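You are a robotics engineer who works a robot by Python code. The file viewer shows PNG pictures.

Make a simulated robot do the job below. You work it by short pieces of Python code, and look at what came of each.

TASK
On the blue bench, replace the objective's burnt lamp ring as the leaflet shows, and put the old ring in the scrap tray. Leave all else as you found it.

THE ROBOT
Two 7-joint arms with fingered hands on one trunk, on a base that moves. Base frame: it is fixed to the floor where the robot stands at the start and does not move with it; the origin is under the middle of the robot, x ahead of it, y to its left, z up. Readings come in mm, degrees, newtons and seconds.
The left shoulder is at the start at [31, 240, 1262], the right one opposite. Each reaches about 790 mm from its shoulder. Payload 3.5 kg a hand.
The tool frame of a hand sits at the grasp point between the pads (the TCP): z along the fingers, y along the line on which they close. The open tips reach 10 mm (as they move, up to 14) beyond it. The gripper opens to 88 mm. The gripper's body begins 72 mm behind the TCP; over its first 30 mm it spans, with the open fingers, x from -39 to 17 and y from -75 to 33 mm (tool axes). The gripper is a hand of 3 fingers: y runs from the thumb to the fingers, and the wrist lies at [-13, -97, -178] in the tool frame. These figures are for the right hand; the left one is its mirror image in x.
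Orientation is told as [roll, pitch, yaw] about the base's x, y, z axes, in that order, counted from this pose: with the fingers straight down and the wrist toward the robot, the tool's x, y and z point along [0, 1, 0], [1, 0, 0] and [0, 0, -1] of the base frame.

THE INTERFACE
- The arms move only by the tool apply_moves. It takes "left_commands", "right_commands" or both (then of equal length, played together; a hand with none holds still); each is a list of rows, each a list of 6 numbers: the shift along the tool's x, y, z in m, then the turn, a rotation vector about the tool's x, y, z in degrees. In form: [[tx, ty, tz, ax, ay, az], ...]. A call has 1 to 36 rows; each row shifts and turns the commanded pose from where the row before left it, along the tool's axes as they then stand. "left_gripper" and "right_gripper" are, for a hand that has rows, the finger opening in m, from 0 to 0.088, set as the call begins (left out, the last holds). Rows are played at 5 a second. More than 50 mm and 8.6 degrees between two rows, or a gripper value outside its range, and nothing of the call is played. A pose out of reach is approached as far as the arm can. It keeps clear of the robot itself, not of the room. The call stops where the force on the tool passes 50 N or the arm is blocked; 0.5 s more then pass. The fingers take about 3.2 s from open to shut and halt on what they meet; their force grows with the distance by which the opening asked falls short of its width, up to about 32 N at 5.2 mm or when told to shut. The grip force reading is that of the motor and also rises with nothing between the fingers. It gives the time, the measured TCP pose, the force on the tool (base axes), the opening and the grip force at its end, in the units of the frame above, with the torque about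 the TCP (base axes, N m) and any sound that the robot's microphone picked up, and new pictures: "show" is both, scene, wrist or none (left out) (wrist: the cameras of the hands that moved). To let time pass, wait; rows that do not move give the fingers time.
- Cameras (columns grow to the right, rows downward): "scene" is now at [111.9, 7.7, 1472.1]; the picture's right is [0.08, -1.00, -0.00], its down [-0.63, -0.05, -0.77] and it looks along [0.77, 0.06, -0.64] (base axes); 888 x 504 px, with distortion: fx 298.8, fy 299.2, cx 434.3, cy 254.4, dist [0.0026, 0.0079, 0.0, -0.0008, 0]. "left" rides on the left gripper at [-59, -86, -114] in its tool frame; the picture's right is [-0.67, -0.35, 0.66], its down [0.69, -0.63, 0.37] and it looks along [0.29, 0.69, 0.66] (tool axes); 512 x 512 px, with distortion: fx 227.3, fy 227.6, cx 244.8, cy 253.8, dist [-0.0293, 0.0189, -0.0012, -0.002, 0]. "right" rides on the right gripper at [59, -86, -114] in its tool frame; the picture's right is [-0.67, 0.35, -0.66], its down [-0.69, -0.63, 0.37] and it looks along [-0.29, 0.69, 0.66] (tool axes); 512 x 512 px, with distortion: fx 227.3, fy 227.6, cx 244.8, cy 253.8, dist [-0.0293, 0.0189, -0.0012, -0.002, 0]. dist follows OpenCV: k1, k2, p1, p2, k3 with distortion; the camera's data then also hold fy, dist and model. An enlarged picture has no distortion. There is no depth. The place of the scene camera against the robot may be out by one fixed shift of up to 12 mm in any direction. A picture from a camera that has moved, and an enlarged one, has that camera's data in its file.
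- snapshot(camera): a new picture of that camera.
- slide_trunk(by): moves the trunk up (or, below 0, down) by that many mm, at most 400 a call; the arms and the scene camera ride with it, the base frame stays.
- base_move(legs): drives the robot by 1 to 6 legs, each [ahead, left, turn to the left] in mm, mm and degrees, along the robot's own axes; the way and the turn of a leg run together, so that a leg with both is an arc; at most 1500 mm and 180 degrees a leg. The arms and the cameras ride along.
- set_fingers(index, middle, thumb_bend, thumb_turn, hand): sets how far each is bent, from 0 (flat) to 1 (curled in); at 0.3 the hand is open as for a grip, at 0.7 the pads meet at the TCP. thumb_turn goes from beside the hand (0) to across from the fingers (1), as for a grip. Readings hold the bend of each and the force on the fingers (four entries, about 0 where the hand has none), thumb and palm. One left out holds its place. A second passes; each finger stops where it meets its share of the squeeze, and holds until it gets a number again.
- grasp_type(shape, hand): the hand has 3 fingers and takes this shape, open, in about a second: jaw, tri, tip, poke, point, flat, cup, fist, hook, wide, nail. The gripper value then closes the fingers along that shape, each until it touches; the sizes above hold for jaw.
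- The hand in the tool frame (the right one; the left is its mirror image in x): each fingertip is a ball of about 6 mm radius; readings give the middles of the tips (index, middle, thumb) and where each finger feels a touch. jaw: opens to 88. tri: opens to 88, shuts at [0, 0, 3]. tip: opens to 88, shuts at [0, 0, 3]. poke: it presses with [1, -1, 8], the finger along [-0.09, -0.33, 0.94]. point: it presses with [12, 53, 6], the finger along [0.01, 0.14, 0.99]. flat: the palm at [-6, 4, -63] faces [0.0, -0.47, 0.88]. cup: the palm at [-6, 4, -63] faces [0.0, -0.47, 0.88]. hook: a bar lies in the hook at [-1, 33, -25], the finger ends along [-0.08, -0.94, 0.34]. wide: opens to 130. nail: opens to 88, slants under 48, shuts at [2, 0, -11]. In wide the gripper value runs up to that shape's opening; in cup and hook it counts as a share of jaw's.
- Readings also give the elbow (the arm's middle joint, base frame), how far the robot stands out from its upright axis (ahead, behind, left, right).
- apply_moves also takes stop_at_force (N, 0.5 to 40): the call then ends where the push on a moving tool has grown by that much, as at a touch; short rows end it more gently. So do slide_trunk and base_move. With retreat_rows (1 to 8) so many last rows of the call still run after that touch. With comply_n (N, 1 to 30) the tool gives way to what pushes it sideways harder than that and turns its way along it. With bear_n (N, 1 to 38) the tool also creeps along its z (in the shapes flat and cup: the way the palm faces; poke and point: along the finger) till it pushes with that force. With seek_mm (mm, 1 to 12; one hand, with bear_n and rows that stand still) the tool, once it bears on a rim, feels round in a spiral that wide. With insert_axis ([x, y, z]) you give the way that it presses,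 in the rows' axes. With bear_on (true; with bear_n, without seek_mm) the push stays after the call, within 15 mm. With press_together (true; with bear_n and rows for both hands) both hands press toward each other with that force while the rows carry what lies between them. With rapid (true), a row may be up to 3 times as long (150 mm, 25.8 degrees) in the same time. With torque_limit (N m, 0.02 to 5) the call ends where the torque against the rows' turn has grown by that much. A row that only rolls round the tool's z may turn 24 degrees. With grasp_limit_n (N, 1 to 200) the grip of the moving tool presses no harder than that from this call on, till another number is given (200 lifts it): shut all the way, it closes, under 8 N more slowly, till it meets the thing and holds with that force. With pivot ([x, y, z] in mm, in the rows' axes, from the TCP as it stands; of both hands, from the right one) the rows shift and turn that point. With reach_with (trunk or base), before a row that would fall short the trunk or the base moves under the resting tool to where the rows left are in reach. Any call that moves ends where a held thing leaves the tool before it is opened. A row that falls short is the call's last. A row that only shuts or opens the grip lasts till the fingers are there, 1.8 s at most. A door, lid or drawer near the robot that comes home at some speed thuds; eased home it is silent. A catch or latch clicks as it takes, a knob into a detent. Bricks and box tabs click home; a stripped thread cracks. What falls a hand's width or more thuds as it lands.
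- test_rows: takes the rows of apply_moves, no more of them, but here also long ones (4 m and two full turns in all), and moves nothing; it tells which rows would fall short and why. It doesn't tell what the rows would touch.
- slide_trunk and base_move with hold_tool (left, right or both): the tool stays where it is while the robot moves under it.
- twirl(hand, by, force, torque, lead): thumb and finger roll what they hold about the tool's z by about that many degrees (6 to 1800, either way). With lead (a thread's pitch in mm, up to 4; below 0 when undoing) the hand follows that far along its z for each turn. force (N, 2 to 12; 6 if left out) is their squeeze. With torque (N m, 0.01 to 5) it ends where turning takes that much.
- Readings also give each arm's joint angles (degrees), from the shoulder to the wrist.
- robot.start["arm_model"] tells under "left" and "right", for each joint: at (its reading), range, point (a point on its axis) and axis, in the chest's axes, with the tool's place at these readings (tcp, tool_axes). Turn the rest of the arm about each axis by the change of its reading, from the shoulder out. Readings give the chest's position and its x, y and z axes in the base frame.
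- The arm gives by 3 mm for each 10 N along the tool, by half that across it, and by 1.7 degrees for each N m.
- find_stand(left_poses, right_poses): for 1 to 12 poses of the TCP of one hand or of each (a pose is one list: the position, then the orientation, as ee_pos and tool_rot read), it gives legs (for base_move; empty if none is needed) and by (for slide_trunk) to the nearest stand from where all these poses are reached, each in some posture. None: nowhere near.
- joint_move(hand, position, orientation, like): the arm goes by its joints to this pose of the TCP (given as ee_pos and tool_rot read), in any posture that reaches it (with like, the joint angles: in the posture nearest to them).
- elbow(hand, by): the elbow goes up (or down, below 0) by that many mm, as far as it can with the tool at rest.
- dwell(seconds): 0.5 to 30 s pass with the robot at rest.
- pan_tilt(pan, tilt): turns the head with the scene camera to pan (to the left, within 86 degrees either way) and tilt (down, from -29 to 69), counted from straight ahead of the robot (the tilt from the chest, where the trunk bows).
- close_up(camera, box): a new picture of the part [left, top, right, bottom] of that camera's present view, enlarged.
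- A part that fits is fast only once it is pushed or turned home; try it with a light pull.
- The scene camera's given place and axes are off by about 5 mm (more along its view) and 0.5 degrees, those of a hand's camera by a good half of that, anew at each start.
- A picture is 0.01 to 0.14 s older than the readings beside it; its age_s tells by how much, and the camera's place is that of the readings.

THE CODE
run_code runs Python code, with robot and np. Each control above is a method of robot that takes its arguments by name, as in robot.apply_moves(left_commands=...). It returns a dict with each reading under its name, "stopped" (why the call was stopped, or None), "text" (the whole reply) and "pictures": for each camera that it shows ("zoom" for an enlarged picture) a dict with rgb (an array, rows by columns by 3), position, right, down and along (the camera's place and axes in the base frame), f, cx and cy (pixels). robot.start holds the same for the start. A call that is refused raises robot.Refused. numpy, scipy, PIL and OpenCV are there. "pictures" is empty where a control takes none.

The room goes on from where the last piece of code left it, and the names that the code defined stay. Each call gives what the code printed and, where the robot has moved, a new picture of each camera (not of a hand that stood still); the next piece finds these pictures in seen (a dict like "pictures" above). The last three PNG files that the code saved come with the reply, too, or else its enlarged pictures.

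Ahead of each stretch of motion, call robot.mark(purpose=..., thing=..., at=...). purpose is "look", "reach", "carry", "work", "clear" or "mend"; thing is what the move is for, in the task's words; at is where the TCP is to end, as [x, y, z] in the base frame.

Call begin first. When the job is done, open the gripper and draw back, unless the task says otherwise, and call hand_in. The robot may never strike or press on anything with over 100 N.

Request:
begin()

```text
The code runs in /workdir/runs/start0.
clock: 0.0
left_ee_pos: [432.2, 193.2, 1061.8]
left_tool_rot: [0.0, 0.1, 0.0]
left_force: [0.5, -1.1, -0.1]
left_wrist_torque: [-0.01, -0.01, 0.0]
left_gripper_width: 87.6
left_grasp_force: 0.0
left_shape: jaw
left_bend: [0.3, 0.3, 0.3, 0.97]
left_finger forces: [0.1, 0.1, 0.0, 0.1, 0.0, 0.0]
left_fingertips: [[-4.4, 49.1, 2.3], [9.0, 49.6, 3.0], [0.2, -49.6, 1.0]]
left_joint angles: [28.7, -11.1, 8.0, 129.2, 50.5, -153.1, 55.8]
left_elbow: [175.0, 171.0, 1005.2]
right_ee_pos: [439.1, -225.9, 1052.9]
right_tool_rot: [0.0, 0.0, 0.0]
right_force: [-0.2, 0.5, 0.5]
right_wrist_torque: [-0.02, 0.01, -0.01]
right_gripper_width: 87.7
right_grasp_force: 0.1
right_shape: jaw
right_bend: [0.3, 0.3, 0.3, 0.97]
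right_finger forces: [0.0, 0.0, 0.1, 0.0, 0.1, 0.0]
right_fingertips: [[4.6, 49.5, 2.3], [-9.2, 50.5, 2.5], [0.5, -49.6, 0.5]]
right_joint angles: [27.5, -4.4, 10.7, 127.9, 56.5, -150.7, 55.8]
right_elbow: [175.2, -208.7, 999.9]
trunk travel left (down, up): [-336.0, 119.0]
robot x, y, heading: [-2.1, 3.7, 0.1]
stands out: [503.0, 230.0, 310.0, 305.0]
chest position: [-17.0, 0.1, 1260.2]
chest axes: [[0.9992, 0.0, -0.041], [0.0, 1.0, 0.0002], [0.041, -0.0002, 0.9992]]
head pan, tilt: [4.6, 37.1]
at 0 s; pictures: scene, right, left
```

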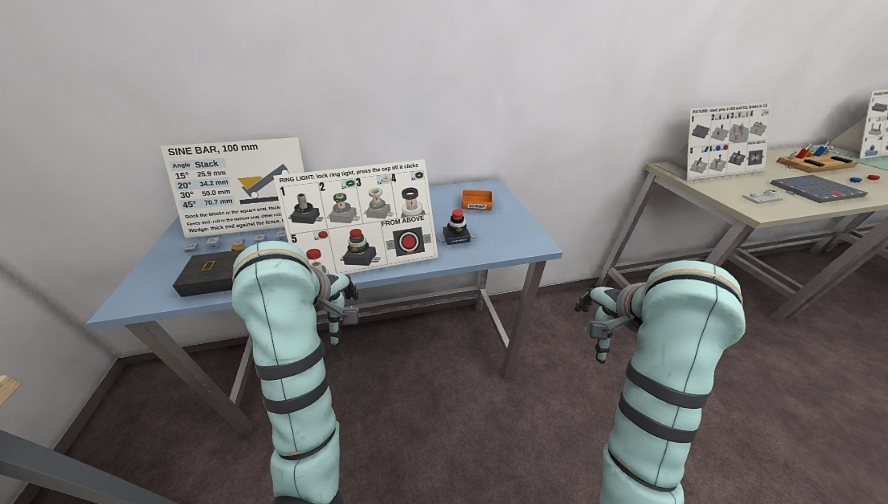

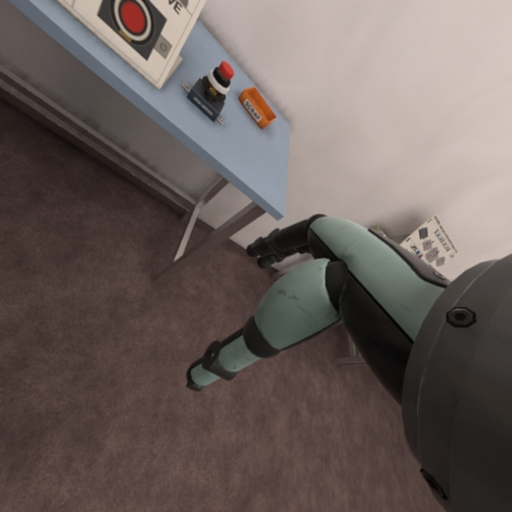

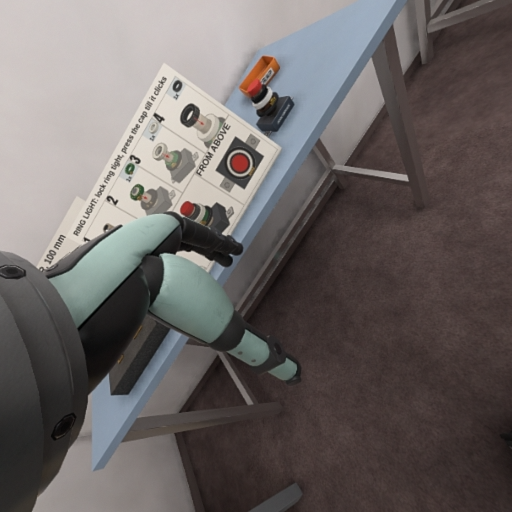

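```python
from PIL import Image
def zoom(cam, box, name):
    r = robot.close_up(camera=cam, box=box)
    p = r['pictures']['zoom']
    Image.fromarray(p['rgb']).save(name)
    return p
z1=zoom('scene',[270,150,450,285],'a.png')
z2=zoom('scene',[420,170,520,260],'b.png')
z3=zoom('scene',[150,130,320,310],'c.png')
print(z1['rgb'].shape, {k:v for k,v in z1.items() if k!='rgb'})
print(robot.start.keys())
print(robot.start['arm_model'])
```

```text
(505, 888, 3) {'position': array([ 111.9,    7.7, 1472.1]), 'right': array([ 0.0794, -0.9968, -0.0034]), 'down': array([-0.6333, -0.0478, -0.7724]), 'along': array([ 0.7698,  0.0635, -0.6351]), 'f': 1119.0, 'cx': 721.1, 'cy': 390.2, 'age_s': 0.05}
dict_keys(['stopped', 'text', 'clock', 'left_ee_pos', 'left_tool_rot', 'left_force', 'left_wrist_torque', 'left_gripper_width', 'left_grasp_force', 'left_shape', 'left_bend', 'left_finger forces', 'left_fingertips', 'left_joint angles', 'left_elbow', 'right_ee_pos', 'right_tool_rot', 'right_force', 'right_wrist_torque', 'right_gripper_width', 'right_grasp_force', 'right_shape', 'right_bend', 'right_finger forces', 'right_fingertips', 'right_joint angles', 'right_elbow', 'trunk travel left (down, up)', 'robot x, y, heading', 'stands out', 'chest position', 'chest axes', 'head pan, tilt', 'pictures', 'arm_model'])
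{'left': {'at': [28.65, -11.08, 7.96, 129.24, 50.46, -153.09, 55.79], 'range': [[-66.0, 170.0], [-23.0, 147.0], [-147.0, 147.0], [2.0, 144.0], [-164.0, 164.0], [-164.0, 164.0], [-172.0, 172.0]], 'point': [[37.6, 173.2, 1.1], [47.1, 239.9, 3.4], [85.4, 219.6, -75.8], [200.8, 172.2, -248.2], [265.9, 179.5, -178.2], [349.2, 206.1, -4.6], [384.1, 206.1, -47.1]], 'axis': [[0.0006, -0.9554, -0.2954], [0.8767, -0.1416, 0.4598], [-0.424, 0.2242, 0.8775], [-0.1037, -0.9745, 0.1989], [-0.4287, -0.1366, -0.8931], [-0.8709, -0.4868, -0.0675], [-0.6343, 0.0001, 0.7731]], 'slides': [False, False, False, False, False, False, False], 'tcp': [453.4, 193.4, -178.2], 'tool_axes': [[0.0001, 1.0, -0.0001], [0.9992, -0.0001, 0.0413], [0.0413, -0.0001, -0.9991]]}, 'right': {'at': [27.54, -4.39, 10.69, 127.93, 56.55, -150.67, 55.83], 'range': [[-66.0, 170.0], [-23.0, 147.0], [-147.0, 147.0], [2.0, 144.0], [-164.0, 164.0], [-164.0, 164.0], [-172.0, 172.0]], 'point': [[37.6, -172.8, 1.2], [46.8, -239.5, 3.3], [85.8, -229.8, -77.6], [202.8, -208.5, -254.0], [269.5, -216.5, -185.4], [356.2, -236.8, -12.6], [391.1, -236.8, -55.1]], 'axis': [[-0.0006, -0.9553, 0.2957], [-0.8858, -0.1367, -0.4434], [0.4317, 0.1076, -0.8956], [0.0028, -0.993, -0.1179], [0.4461, -0.1043, 0.8889], [0.8711, -0.4864, 0.0685], [0.6349, -0.0002, -0.7726]], 'slides': [False, False, False, False, False, False, False], 'tcp': [460.5, -224.1, -186.2], 'tool_axes': [[0.0001, 1.0, -0.0002], [0.9991, -0.0001, 0.042], [0.042, -0.0002, -0.9991]]}}
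at 0 s; pictures: a.png, b.png, c.png
```

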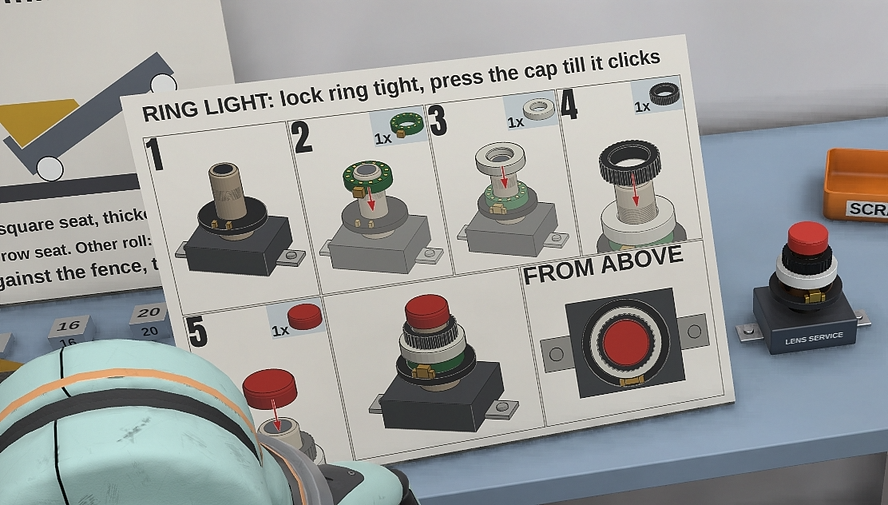

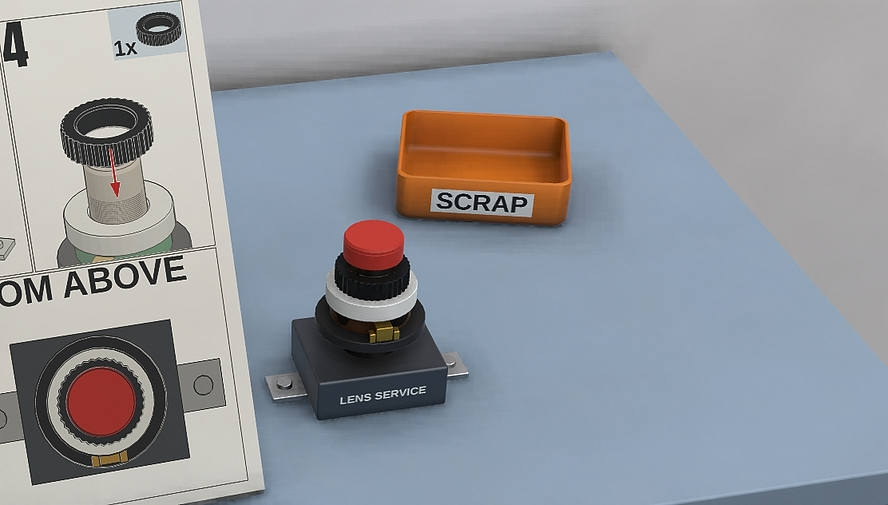

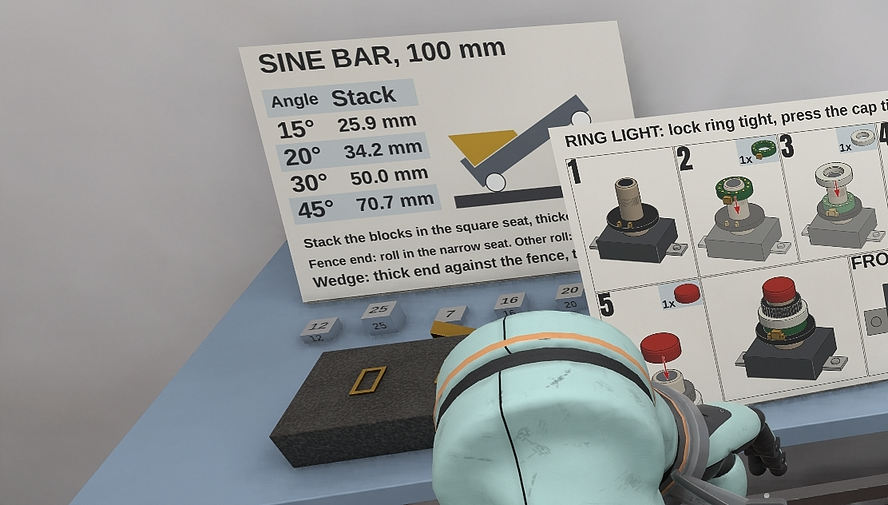

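```python
z1=zoom('scene',[312,170,392,225],'a.png')
z2=zoom('left',[190,30,310,150],'b.png')
z3=zoom('right',[160,20,300,160],'c.png')
```

```text
at 0 s; pictures: a.png, b.png, c.png
```

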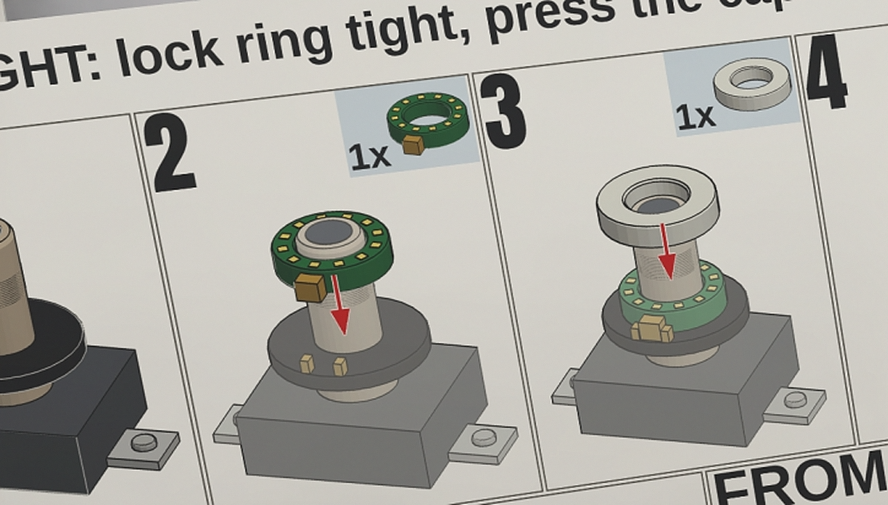

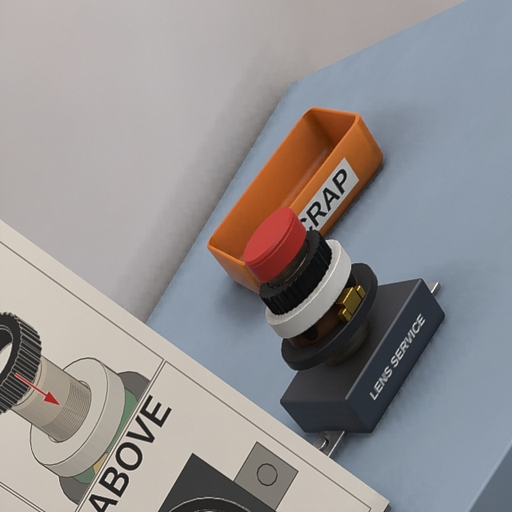

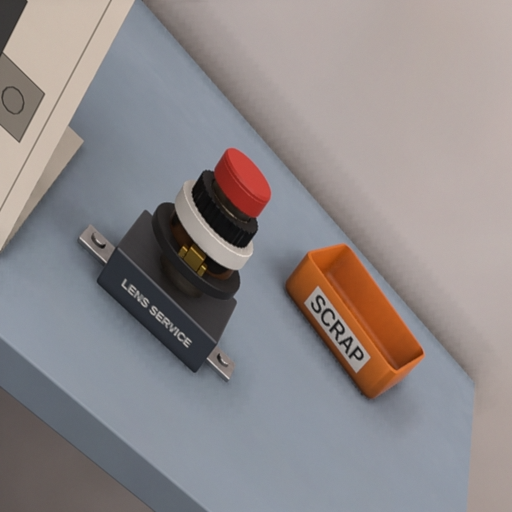

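```python
zz1=zoom('scene',[660,80,888,230],'a.png')
zz2=zoom('left',[20,190,220,440],'b.png')
zz3=zoom('scene',[80,200,380,350],'c.png')
def ray(p,u,v):
    d = p['along']+ (u-p['cx'])/p['f']*p['right'] + (v-p['cy'])/p.get('fy',p['f'])*p['down']
    return np.array(p['position'],float), d/np.linalg.norm(d)
def tri(*obs):
    A=np.zeros((3,3));b=np.zeros(3)
    rs=[ray(*o) for o in obs]
    for o,d in rs:
        M=np.eye(3)-np.outer(d,d);A+=M;b+=M@o
    X=np.linalg.solve(A,b)
    return X,[round(float(np.linalg.norm(np.cross(X-o,d))),2) for o,d in rs]
def onz(p,u,v,z):
    o,d=ray(p,u,v);return o+d*(z-o[2])/d[2]
def proj(p,X):
    d=np.array(X,float)-p['position']
    return np.array([p['cx']+p['f']*(d@p['right'])/(d@p['along']),p['cy']+p.get('fy',p['f'])*(d@p['down'])/(d@p['along'])])
zs=robot.close_up(camera='scene',box=[420,170,520,260])['pictures']['zoom']
print('cap',tri((zs,373,236),(z2,271,237),(z3,247,177)))
print('screwL',tri((zs,285,382),(z3,98,240)))
print('screwR',tri((zs,451,361),(z3,224,359)))
print('base corner FR',tri((zs,445,402),(z2,445,316),(z3,198,371)))
print('base corner FL',tri((zs,318,418),(z2,368,433),(z3,97,282)))
print('far corner',tri((zs,611,53),(z2,294,81),(z3,474,380)))
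```

```text
cap (array([9.56254556e+02, 4.73152980e-01, 9.57035676e+02]), [1.58, 2.58, 1.02])
screwL (array([939.44798112,  50.33898773, 862.76726613]), [0.33, 0.33])
screwR (array([965.76497569, -51.12969541, 865.45566052]), [0.07, 0.07])
base corner FR (array([936.44541039, -47.61863356, 855.8718449 ]), [0.28, 2.66, 2.86])
base corner FL (array([914.96372517,  29.26268936, 854.93230425]), [0.67, 0.86, 0.59])
far corner (array([1414.43084322, -191.08969188,  861.01331812]), [2.42, 6.26, 4.53])
at 0 s; pictures: a.png, b.png, c.png
```

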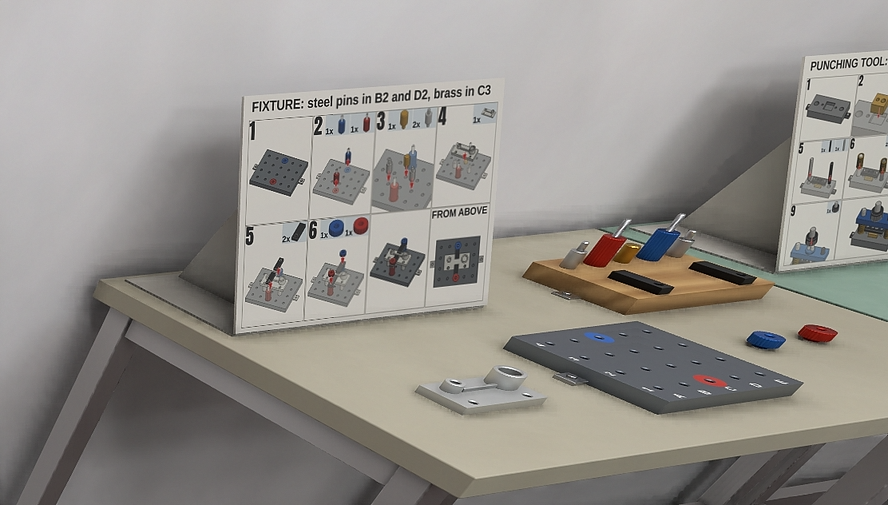

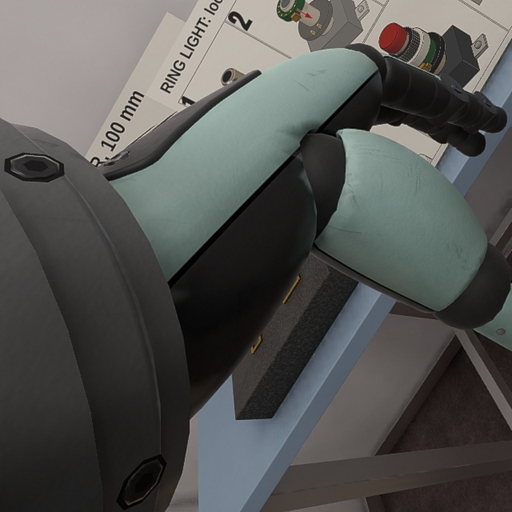

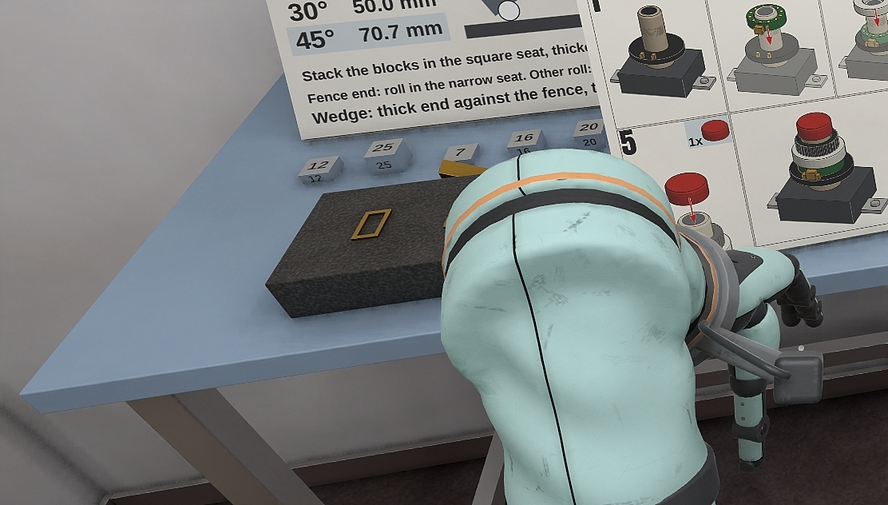

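```python
np.set_printoptions(precision=1,suppress=True,linewidth=150)
S=robot.start['pictures']['scene']
print({k:v for k,v in S.items() if k!='rgb'})
for n,(u,v) in dict(FL=(87,322),FR=(562,253),BR=(498,176),leafR=(439,258),leafL=(330,276),tray=(478,210),sineL=(186,238)).items():
    print(n,onz(S,u,v,855))
print('tray',onz(zs,398,216,855),onz(zs,567,226,855))
L=robot.start['pictures']['left'];R=robot.start['pictures']['right']
print('leaf top R',tri((S,425,159),(L,164,63)))
print('leaf bot R',tri((S,439,258),(L,282,149),(R,160,88)))
print('corner FR',tri((S,562,253),(R,284,214)))
```

```text
{'position': array([ 111.9,    7.7, 1472.1]), 'right': array([ 0.1, -1. , -0. ]), 'down': array([-0.6, -0. , -0.8]), 'along': array([ 0.8,  0.1, -0.6]), 'f': 298.8, 'cx': 434.3, 'cy': 254.4, 'fy': 299.2, 'dist': array([ 0.,  0.,  0., -0.,  0.]), 'model': 'radial', 'age_s': 0.05}
FL [521.2 935.5 855. ]
FR [ 898.4 -345.5  855. ]
BR [1468.3 -186.6  855. ]
leafR [842.9  52.9 855. ]
leafL [735.  372.8 855. ]
tray [1148.8  -81.4  855. ]
sineL [884.4 943.3 855. ]
tray [1155.3  -17.4  855. ] [1150.4 -136.2  855. ]
leaf top R (array([ 998.9,  108.1, 1116.3]), [0.08, 0.08])
leaf bot R (array([841.5,  56.1, 857.6]), [3.45, 3.37, 3.35])
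corner FR (array([ 872.3, -334.5,  875.8]), [0.75, 0.75])
at 0 s; pictures: none, as the robot has not moved
```

```python
robot.mark(purpose='look',thing='new lamp ring',at=robot.start['left_ee_pos'])
r=robot.pan_tilt(pan=70,tilt=33)
print(r['text'])
```

```text
clock: 1.8
left_ee_pos: [432.4, 193.6, 1061.8]
left_tool_rot: [0.0, 0.1, 0.0]
left_force: [0.7, 0.6, 0.0]
left_wrist_torque: [0.02, 0.02, 0.02]
left_gripper_width: 87.6
left_grasp_force: 0.0
left_shape: jaw
left_bend: [0.3, 0.3, 0.3, 0.97]
left_finger forces: [0.0, 0.0, 0.0, 0.1, 0.0, 0.1]
left_fingertips: [[-4.4, 49.1, 2.3], [9.0, 49.6, 3.0], [0.2, -49.6, 1.0]]
left_joint angles: [28.7, -11.1, 8.1, 129.2, 50.5, -153.2, 55.7]
left_elbow: [175.1, 173.1, 1005.0]
right_ee_pos: [439.2, -225.8, 1052.7]
right_tool_rot: [0.0, 0.1, 0.0]
right_force: [-0.2, 0.7, 0.1]
right_wrist_torque: [0.01, -0.01, 0.02]
right_gripper_width: 87.6
right_grasp_force: 0.1
right_shape: jaw
right_bend: [0.3, 0.3, 0.3, 0.97]
right_finger forces: [0.0, 0.0, 0.1, 0.1, 0.1, 0.1]
right_fingertips: [[4.6, 49.5, 2.3], [-9.2, 50.5, 2.5], [0.5, -49.6, 0.5]]
right_joint angles: [27.6, -4.4, 10.7, 127.9, 56.5, -150.7, 55.8]
right_elbow: [175.2, -208.7, 999.9]
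trunk travel left (down, up): [-336.0, 119.0]
robot x, y, heading: [-2.1, 3.7, 0.1]
stands out: [503.0, 230.0, 310.0, 305.0]
chest position: [-17.0, 0.2, 1260.2]
chest axes: [[0.9992, 0.0, -0.041], [0.0, 1.0, 0.0001], [0.041, -0.0001, 0.9992]]
head pan, tilt: [70.1, 33.0]
at 2 s; pictures: scene
```

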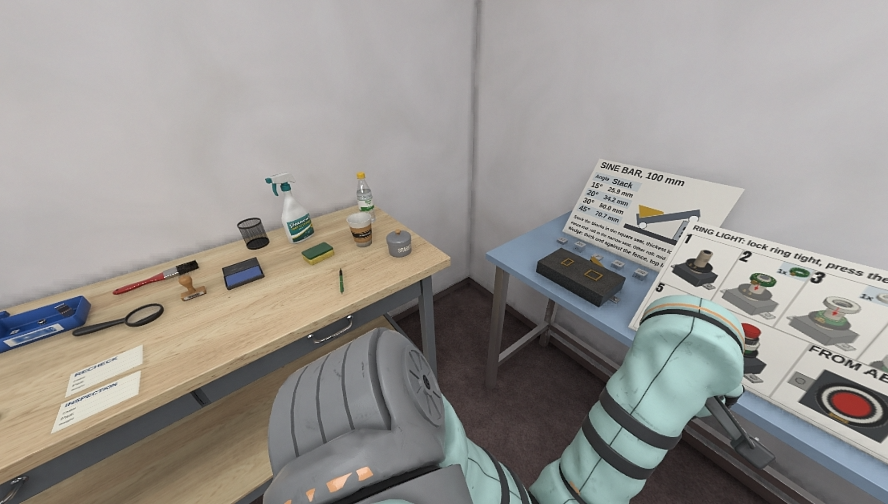

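```python
zz1=zoom('scene',[0,250,200,370],'a.png')
zz2=zoom('scene',[480,200,700,330],'b.png')
zz3=zoom('scene',[640,220,888,420],'c.png')
```

```text
at 2 s; pictures: a.png, b.png, c.png
```

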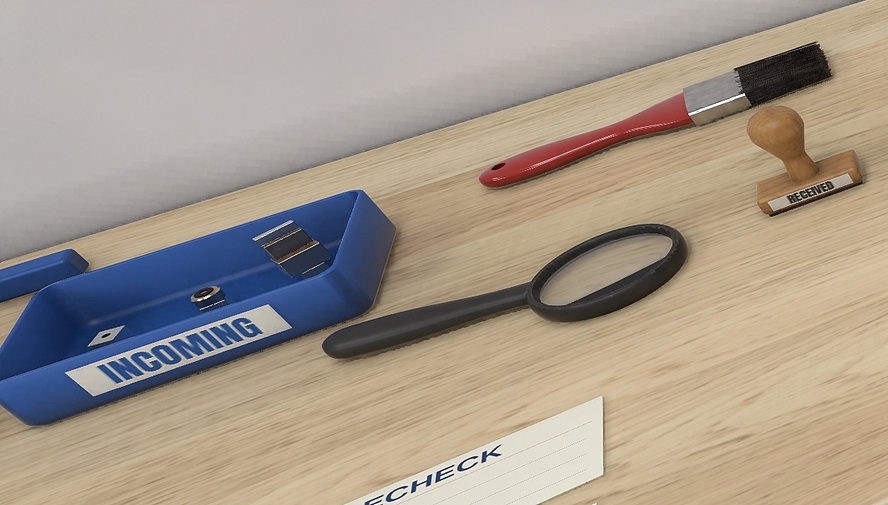

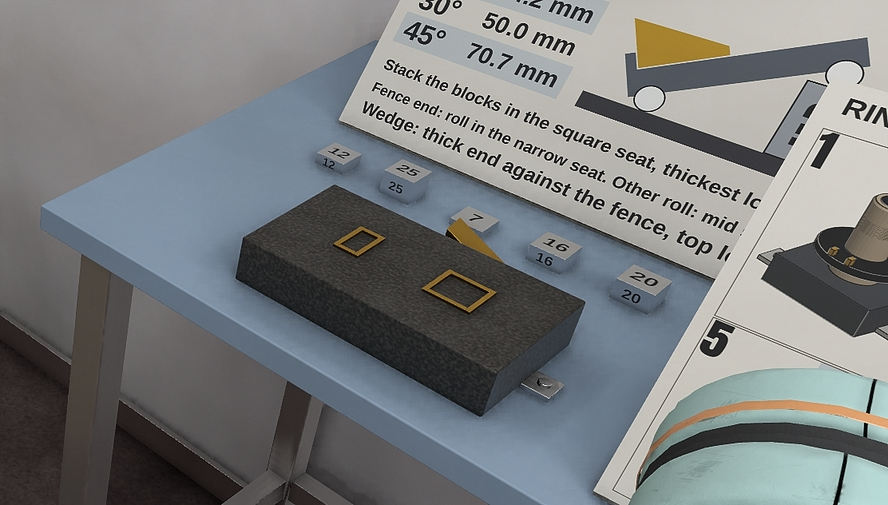

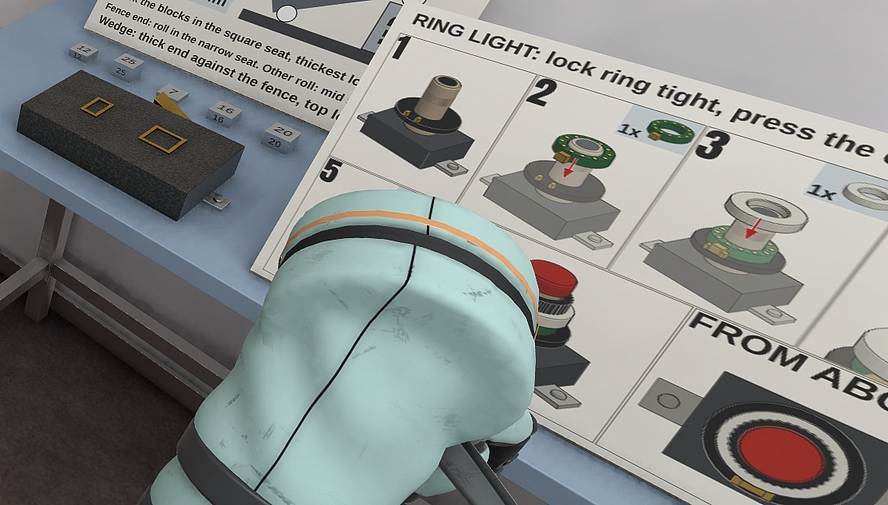

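```python
robot.mark(purpose='look',thing='blue bench',at=robot.start['right_ee_pos'])
r=robot.pan_tilt(pan=0,tilt=50)
S=r['pictures']['scene']
print({k:v for k,v in S.items() if k!='rgb'})
```

```text
{'position': array([  99.1,   -0.3, 1451.5]), 'right': array([-0., -1., -0.]), 'down': array([-0.8,  0. , -0.6]), 'along': array([ 0.6, -0. , -0.8]), 'f': 298.8, 'cx': 434.3, 'cy': 254.4, 'fy': 299.2, 'dist': array([ 0.,  0.,  0., -0.,  0.]), 'model': 'radial', 'age_s': 0.031}
at 4 s; pictures: scene
```

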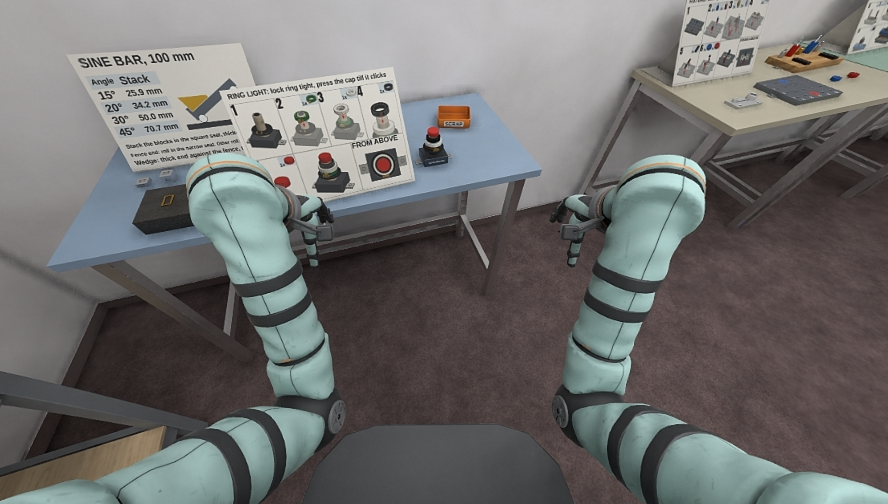

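```python
from scipy.spatial.transform import Rotation as Rot
print('leg',onz(S,486,294,0))
O0=np.array([956.,0.]);th=np.radians(16);e1=np.array([np.cos(th),np.sin(th)]);e2=np.array([-np.sin(th),np.cos(th)])
def B(a,b,z=None):
    p=O0+a*e1+b*e2
    return p if z is None else np.array([p[0],p[1],z])
def toB(p):
    d=np.array(p[:2])-O0;return np.array([d@e1,d@e2]+list(p[2:]))
print(toB(onz(S,486,294,0)))
last=r
def leg_to(xy,hd):
    x,y,h=last['robot x, y, heading'];d=np.array(xy)-[x,y]
    c,s=np.cos(np.radians(h)),np.sin(np.radians(h));d=np.array([c*d[0]+s*d[1],-s*d[0]+c*d[1]])
    t=np.radians(hd-h)
    V=np.eye(2) if abs(t)<1e-4 else np.array([[np.sin(t),-(1-np.cos(t))],[1-np.cos(t),np.sin(t)]])/t
    a=np.linalg.solve(V,d);return [float(a[0]),float(a[1]),float(hd-h)]
lg=leg_to(B(-530,-190),48);print(lg)
xy=B(-530,-190);c,s=np.cos(np.radians(48)),np.sin(np.radians(48))
robot.mark(purpose='reach',thing='objective on the blue bench',at=[float(xy[0]+441*c+229*s),float(xy[1]+441*s-229*c),1053])
last=robot.base_move(legs=[lg]);print(last['text'])
```

```text
leg [ 939.2 -289.2    0. ]
[ -95.9 -273.4    0. ]
[331.6079647280063, -522.8383021266884, 47.9]
clock: 7.9
left_ee_pos: [652.3, 116.5, 1061.4]
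left_tool_rot: [-0.1, 0.1, 47.1]
left_force: [0.5, 0.5, 0.9]
left_wrist_torque: [0.0, 0.0, 0.0]
left_gripper_width: 87.6
left_grasp_force: 0.0
left_shape: jaw
left_bend: [0.3, 0.3, 0.3, 0.97]
left_finger forces: [0.0, 0.1, 0.1, 0.0, 0.0, 0.0]
left_fingertips: [[-4.4, 49.1, 2.3], [9.0, 49.6, 3.0], [0.2, -49.6, 1.0]]
left_joint angles: [28.1, -7.2, 5.7, 129.2, 55.9, -155.3, 62.0]
left_elbow: [480.9, -71.9, 1002.9]
right_ee_pos: [963.5, -162.7, 1054.2]
right_tool_rot: [0.0, 0.0, 47.1]
right_force: [-0.5, 0.2, 0.2]
right_wrist_torque: [-0.01, 0.0, -0.01]
right_gripper_width: 87.6
right_grasp_force: 0.1
right_shape: jaw
right_bend: [0.3, 0.3, 0.3, 0.97]
right_finger forces: [0.0, 0.0, 0.0, 0.0, 0.0, 0.0]
right_fingertips: [[4.6, 49.5, 2.3], [-9.2, 50.5, 2.5], [0.5, -49.6, 0.5]]
right_joint angles: [27.4, -4.4, 10.6, 127.9, 56.5, -150.5, 55.8]
right_elbow: [775.0, -341.8, 999.0]
trunk travel left (down, up): [-336.0, 118.0]
robot x, y, heading: [501.2, -328.9, 47.2]
stands out: [501.0, 248.0, 308.0, 303.0]
chest position: [490.2, -342.4, 1260.6]
chest axes: [[0.6798, 0.7323, -0.0397], [-0.7329, 0.6803, -0.0011], [0.0262, 0.0298, 0.9992]]
head pan, tilt: [-0.1, 50.0]
at 8 s; pictures: scene, right, left
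```

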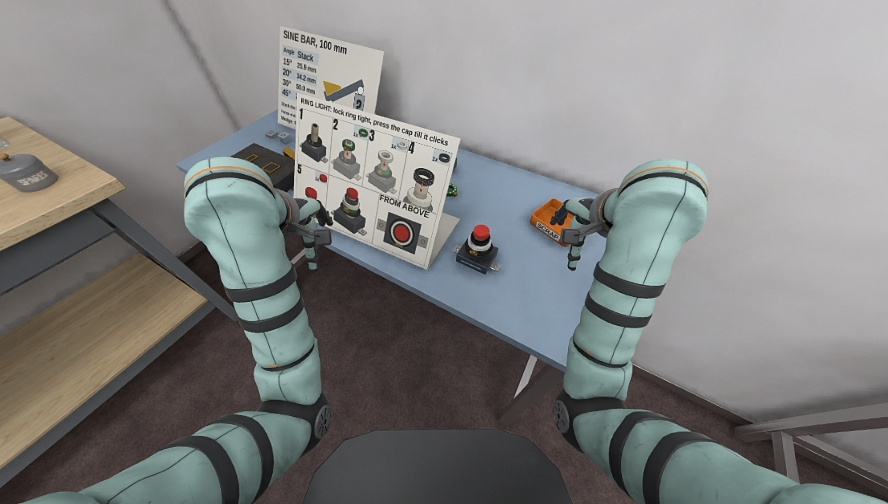

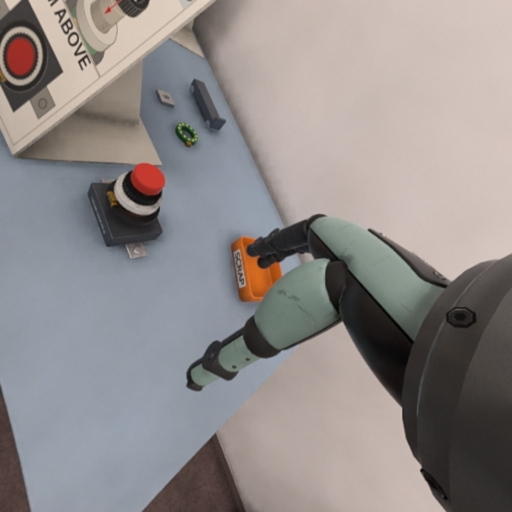

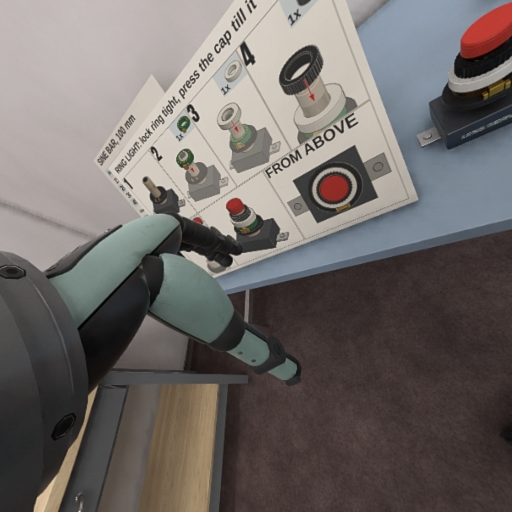

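```python
S1=seen['scene'];R1=seen['right'];L1=seen['left']
ra=zoom('right',[145,75,235,165],'a.png')
rb=zoom('right',[80,155,190,265],'b.png')
sa=zoom('scene',[400,175,560,280],'c.png')
```

```text
at 8 s; pictures: a.png, b.png, c.png
```

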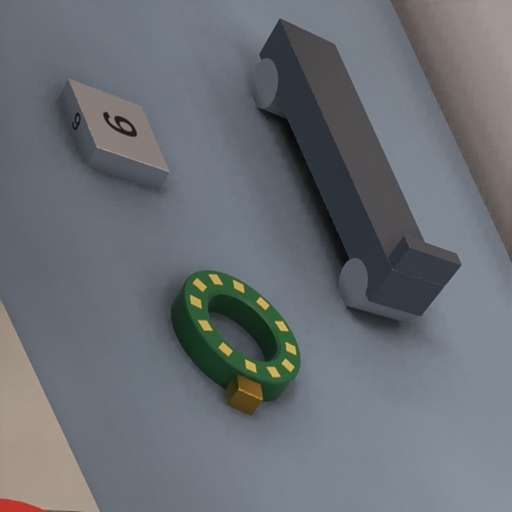

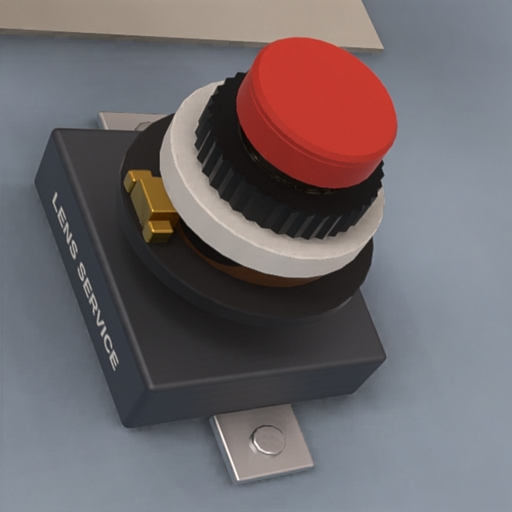

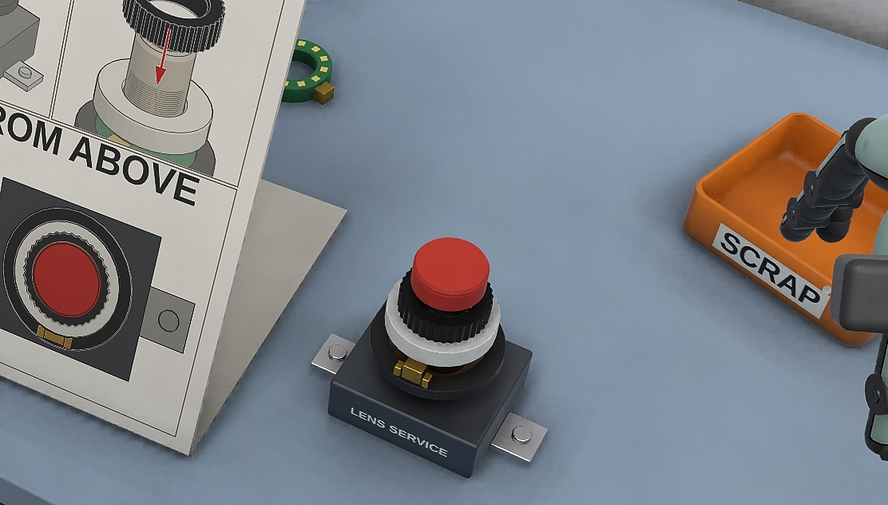

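```python
la=zoom('left',[380,0,512,160],'a.png')
sb=zoom('scene',[440,220,520,278],'b.png')
print('screwR',tri((sa,522,433),(rb,269,439)))
print('tab corner',tri((sa,529,460),(rb,238,481)),tri((sa,549,429),(rb,314,465)))
print('base top FR',tri((sa,474,449),(rb,148,389)))
print('base top BR',tri((sa,533,351),(rb,386,355)))
print('base top FL',tri((sa,330,382),(rb,53,129)))
print('base bot FR',tri((sa,470,478),(rb,126,427)))
print('foot corner',tri((sa,347,210),(rb,382,48)))
print('cap top',tri((sa,451.5,264),(rb,324,97)))
print('lug new',tri((sa,325,89),(ra,248,387)))
print('lug old',tri((sa,414,367),(rb,160,196)))
for z in (855,865):
    print(z,'ring',onz(ra,241,326,z),toB(onz(ra,241,326,z)))
print('sine',toB(onz(ra,350,308,855)),toB(onz(ra,262,110,855)),'block',toB(onz(ra,160,188,855)),toB(onz(ra,88,168,855)))
print('leaf top',tri((S1,461,138),(robot.start['pictures']['scene'],425,159)))
print('leaf bot',onz(sa,190,456,855))
```

```text
screwR (array([968.1, -50.4, 860.5]), [1.3, 1.3])
tab corner (array([960.5, -62.4, 856. ]), [0.89, 0.89]) (array([981.9, -57. , 858. ]), [1.51, 1.51])
base top FR (array([931.4, -46.9, 878.7]), [1.44, 1.44])
base top BR (array([994.8, -30.2, 886.3]), [1.5, 1.5])
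base top FL (array([908.6,  28.5, 880.3]), [1.17, 1.17])
base bot FR (array([931.5, -48.3, 855.1]), [1.6, 1.6])
foot corner (array([1018.2,  120. ,  858.4]), [0.96, 0.96])
cap top (array([950.1,  -2.7, 961.3]), [0.53, 0.53])
lug new (array([1077.5,  196.4,  865.4]), [1.06, 1.06])
lug old (array([926.5,  -7.7, 911.4]), [1.58, 1.58])
855 ring [1087.3  241.8  855. ] [192.9 196.2 855. ]
865 ring [1080.1  228.1  865. ] [182.2 185.1 865. ]
sine [260.1 222.1 855. ] [259.2 323.4 855. ] block [181.3 255.6 855. ] [150.5 253.5 855. ]
leaf top (array([ 980.2,  105.7, 1123.1]), [0.83, 0.83])
leaf bot [837.4  55.1 855. ]
at 8 s; pictures: a.png, b.png
```

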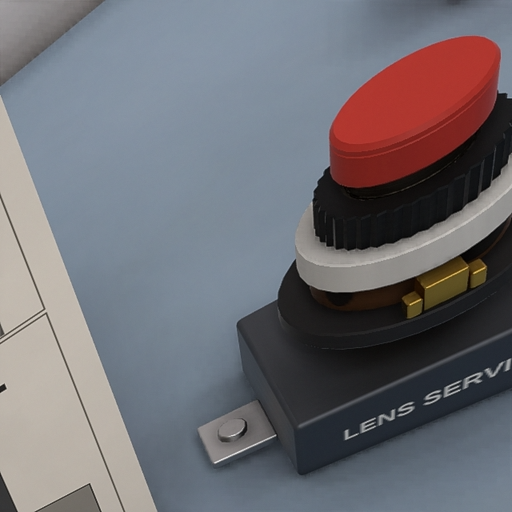

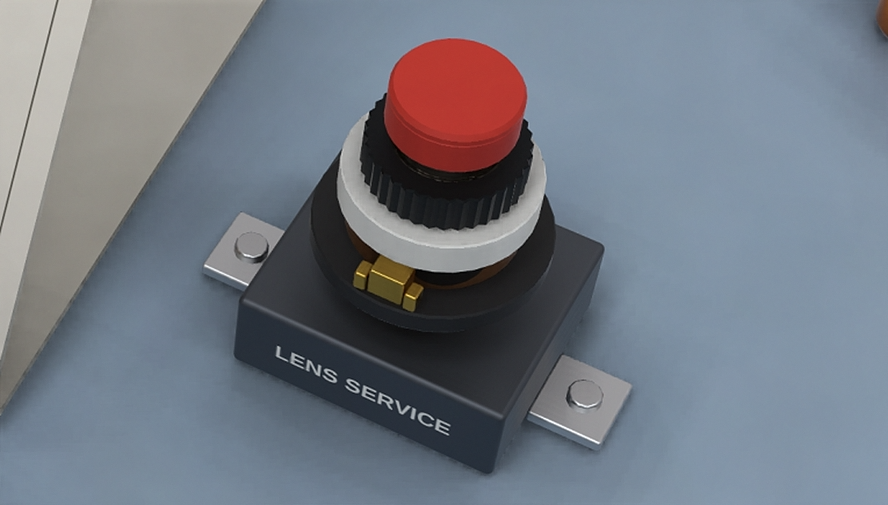

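```python
import cv2
from scipy.optimize import least_squares
def circ(c,r,z,n=180):
    a=np.linspace(0,2*np.pi,n);return np.c_[c[0]+r*np.cos(a),c[1]+r*np.sin(a),np.full(n,z)]
def projN(p,X):
    d=np.asarray(X,float)-p['position'];w=d@p['along']
    return np.c_[p['cx']+p['f']*(d@p['right'])/w,p['cy']+p.get('fy',p['f'])*(d@p['down'])/w]
def overlay(p,cs,name,s=2,gamma=0.7,pts=()):
    im=cv2.resize(p['rgb'],None,fx=s,fy=s,interpolation=cv2.INTER_CUBIC)
    im=(255*(im/255.)**gamma).astype(np.uint8)
    for c,r_,z in cs:
        for u,v in projN(p,circ(c,r_,z,90)):
            cv2.circle(im,(int(round((u+.5)*s-.5)),int(round((v+.5)*s-.5))),1,(0,255,255),-1)
    for X in pts:
        u,v=proj(p,X);cv2.drawMarker(im,(int(round((u+.5)*s-.5)),int(round((v+.5)*s-.5))),(255,0,255),cv2.MARKER_CROSS,12,1)
    Image.fromarray(im).save(name)
overlay(rb,[],'a.png',gamma=.55);overlay(la,[],'b.png',gamma=.55);overlay(sb,[],'c.png',gamma=.55)
```

```text
at 8 s; pictures: a.png, b.png, c.png
```

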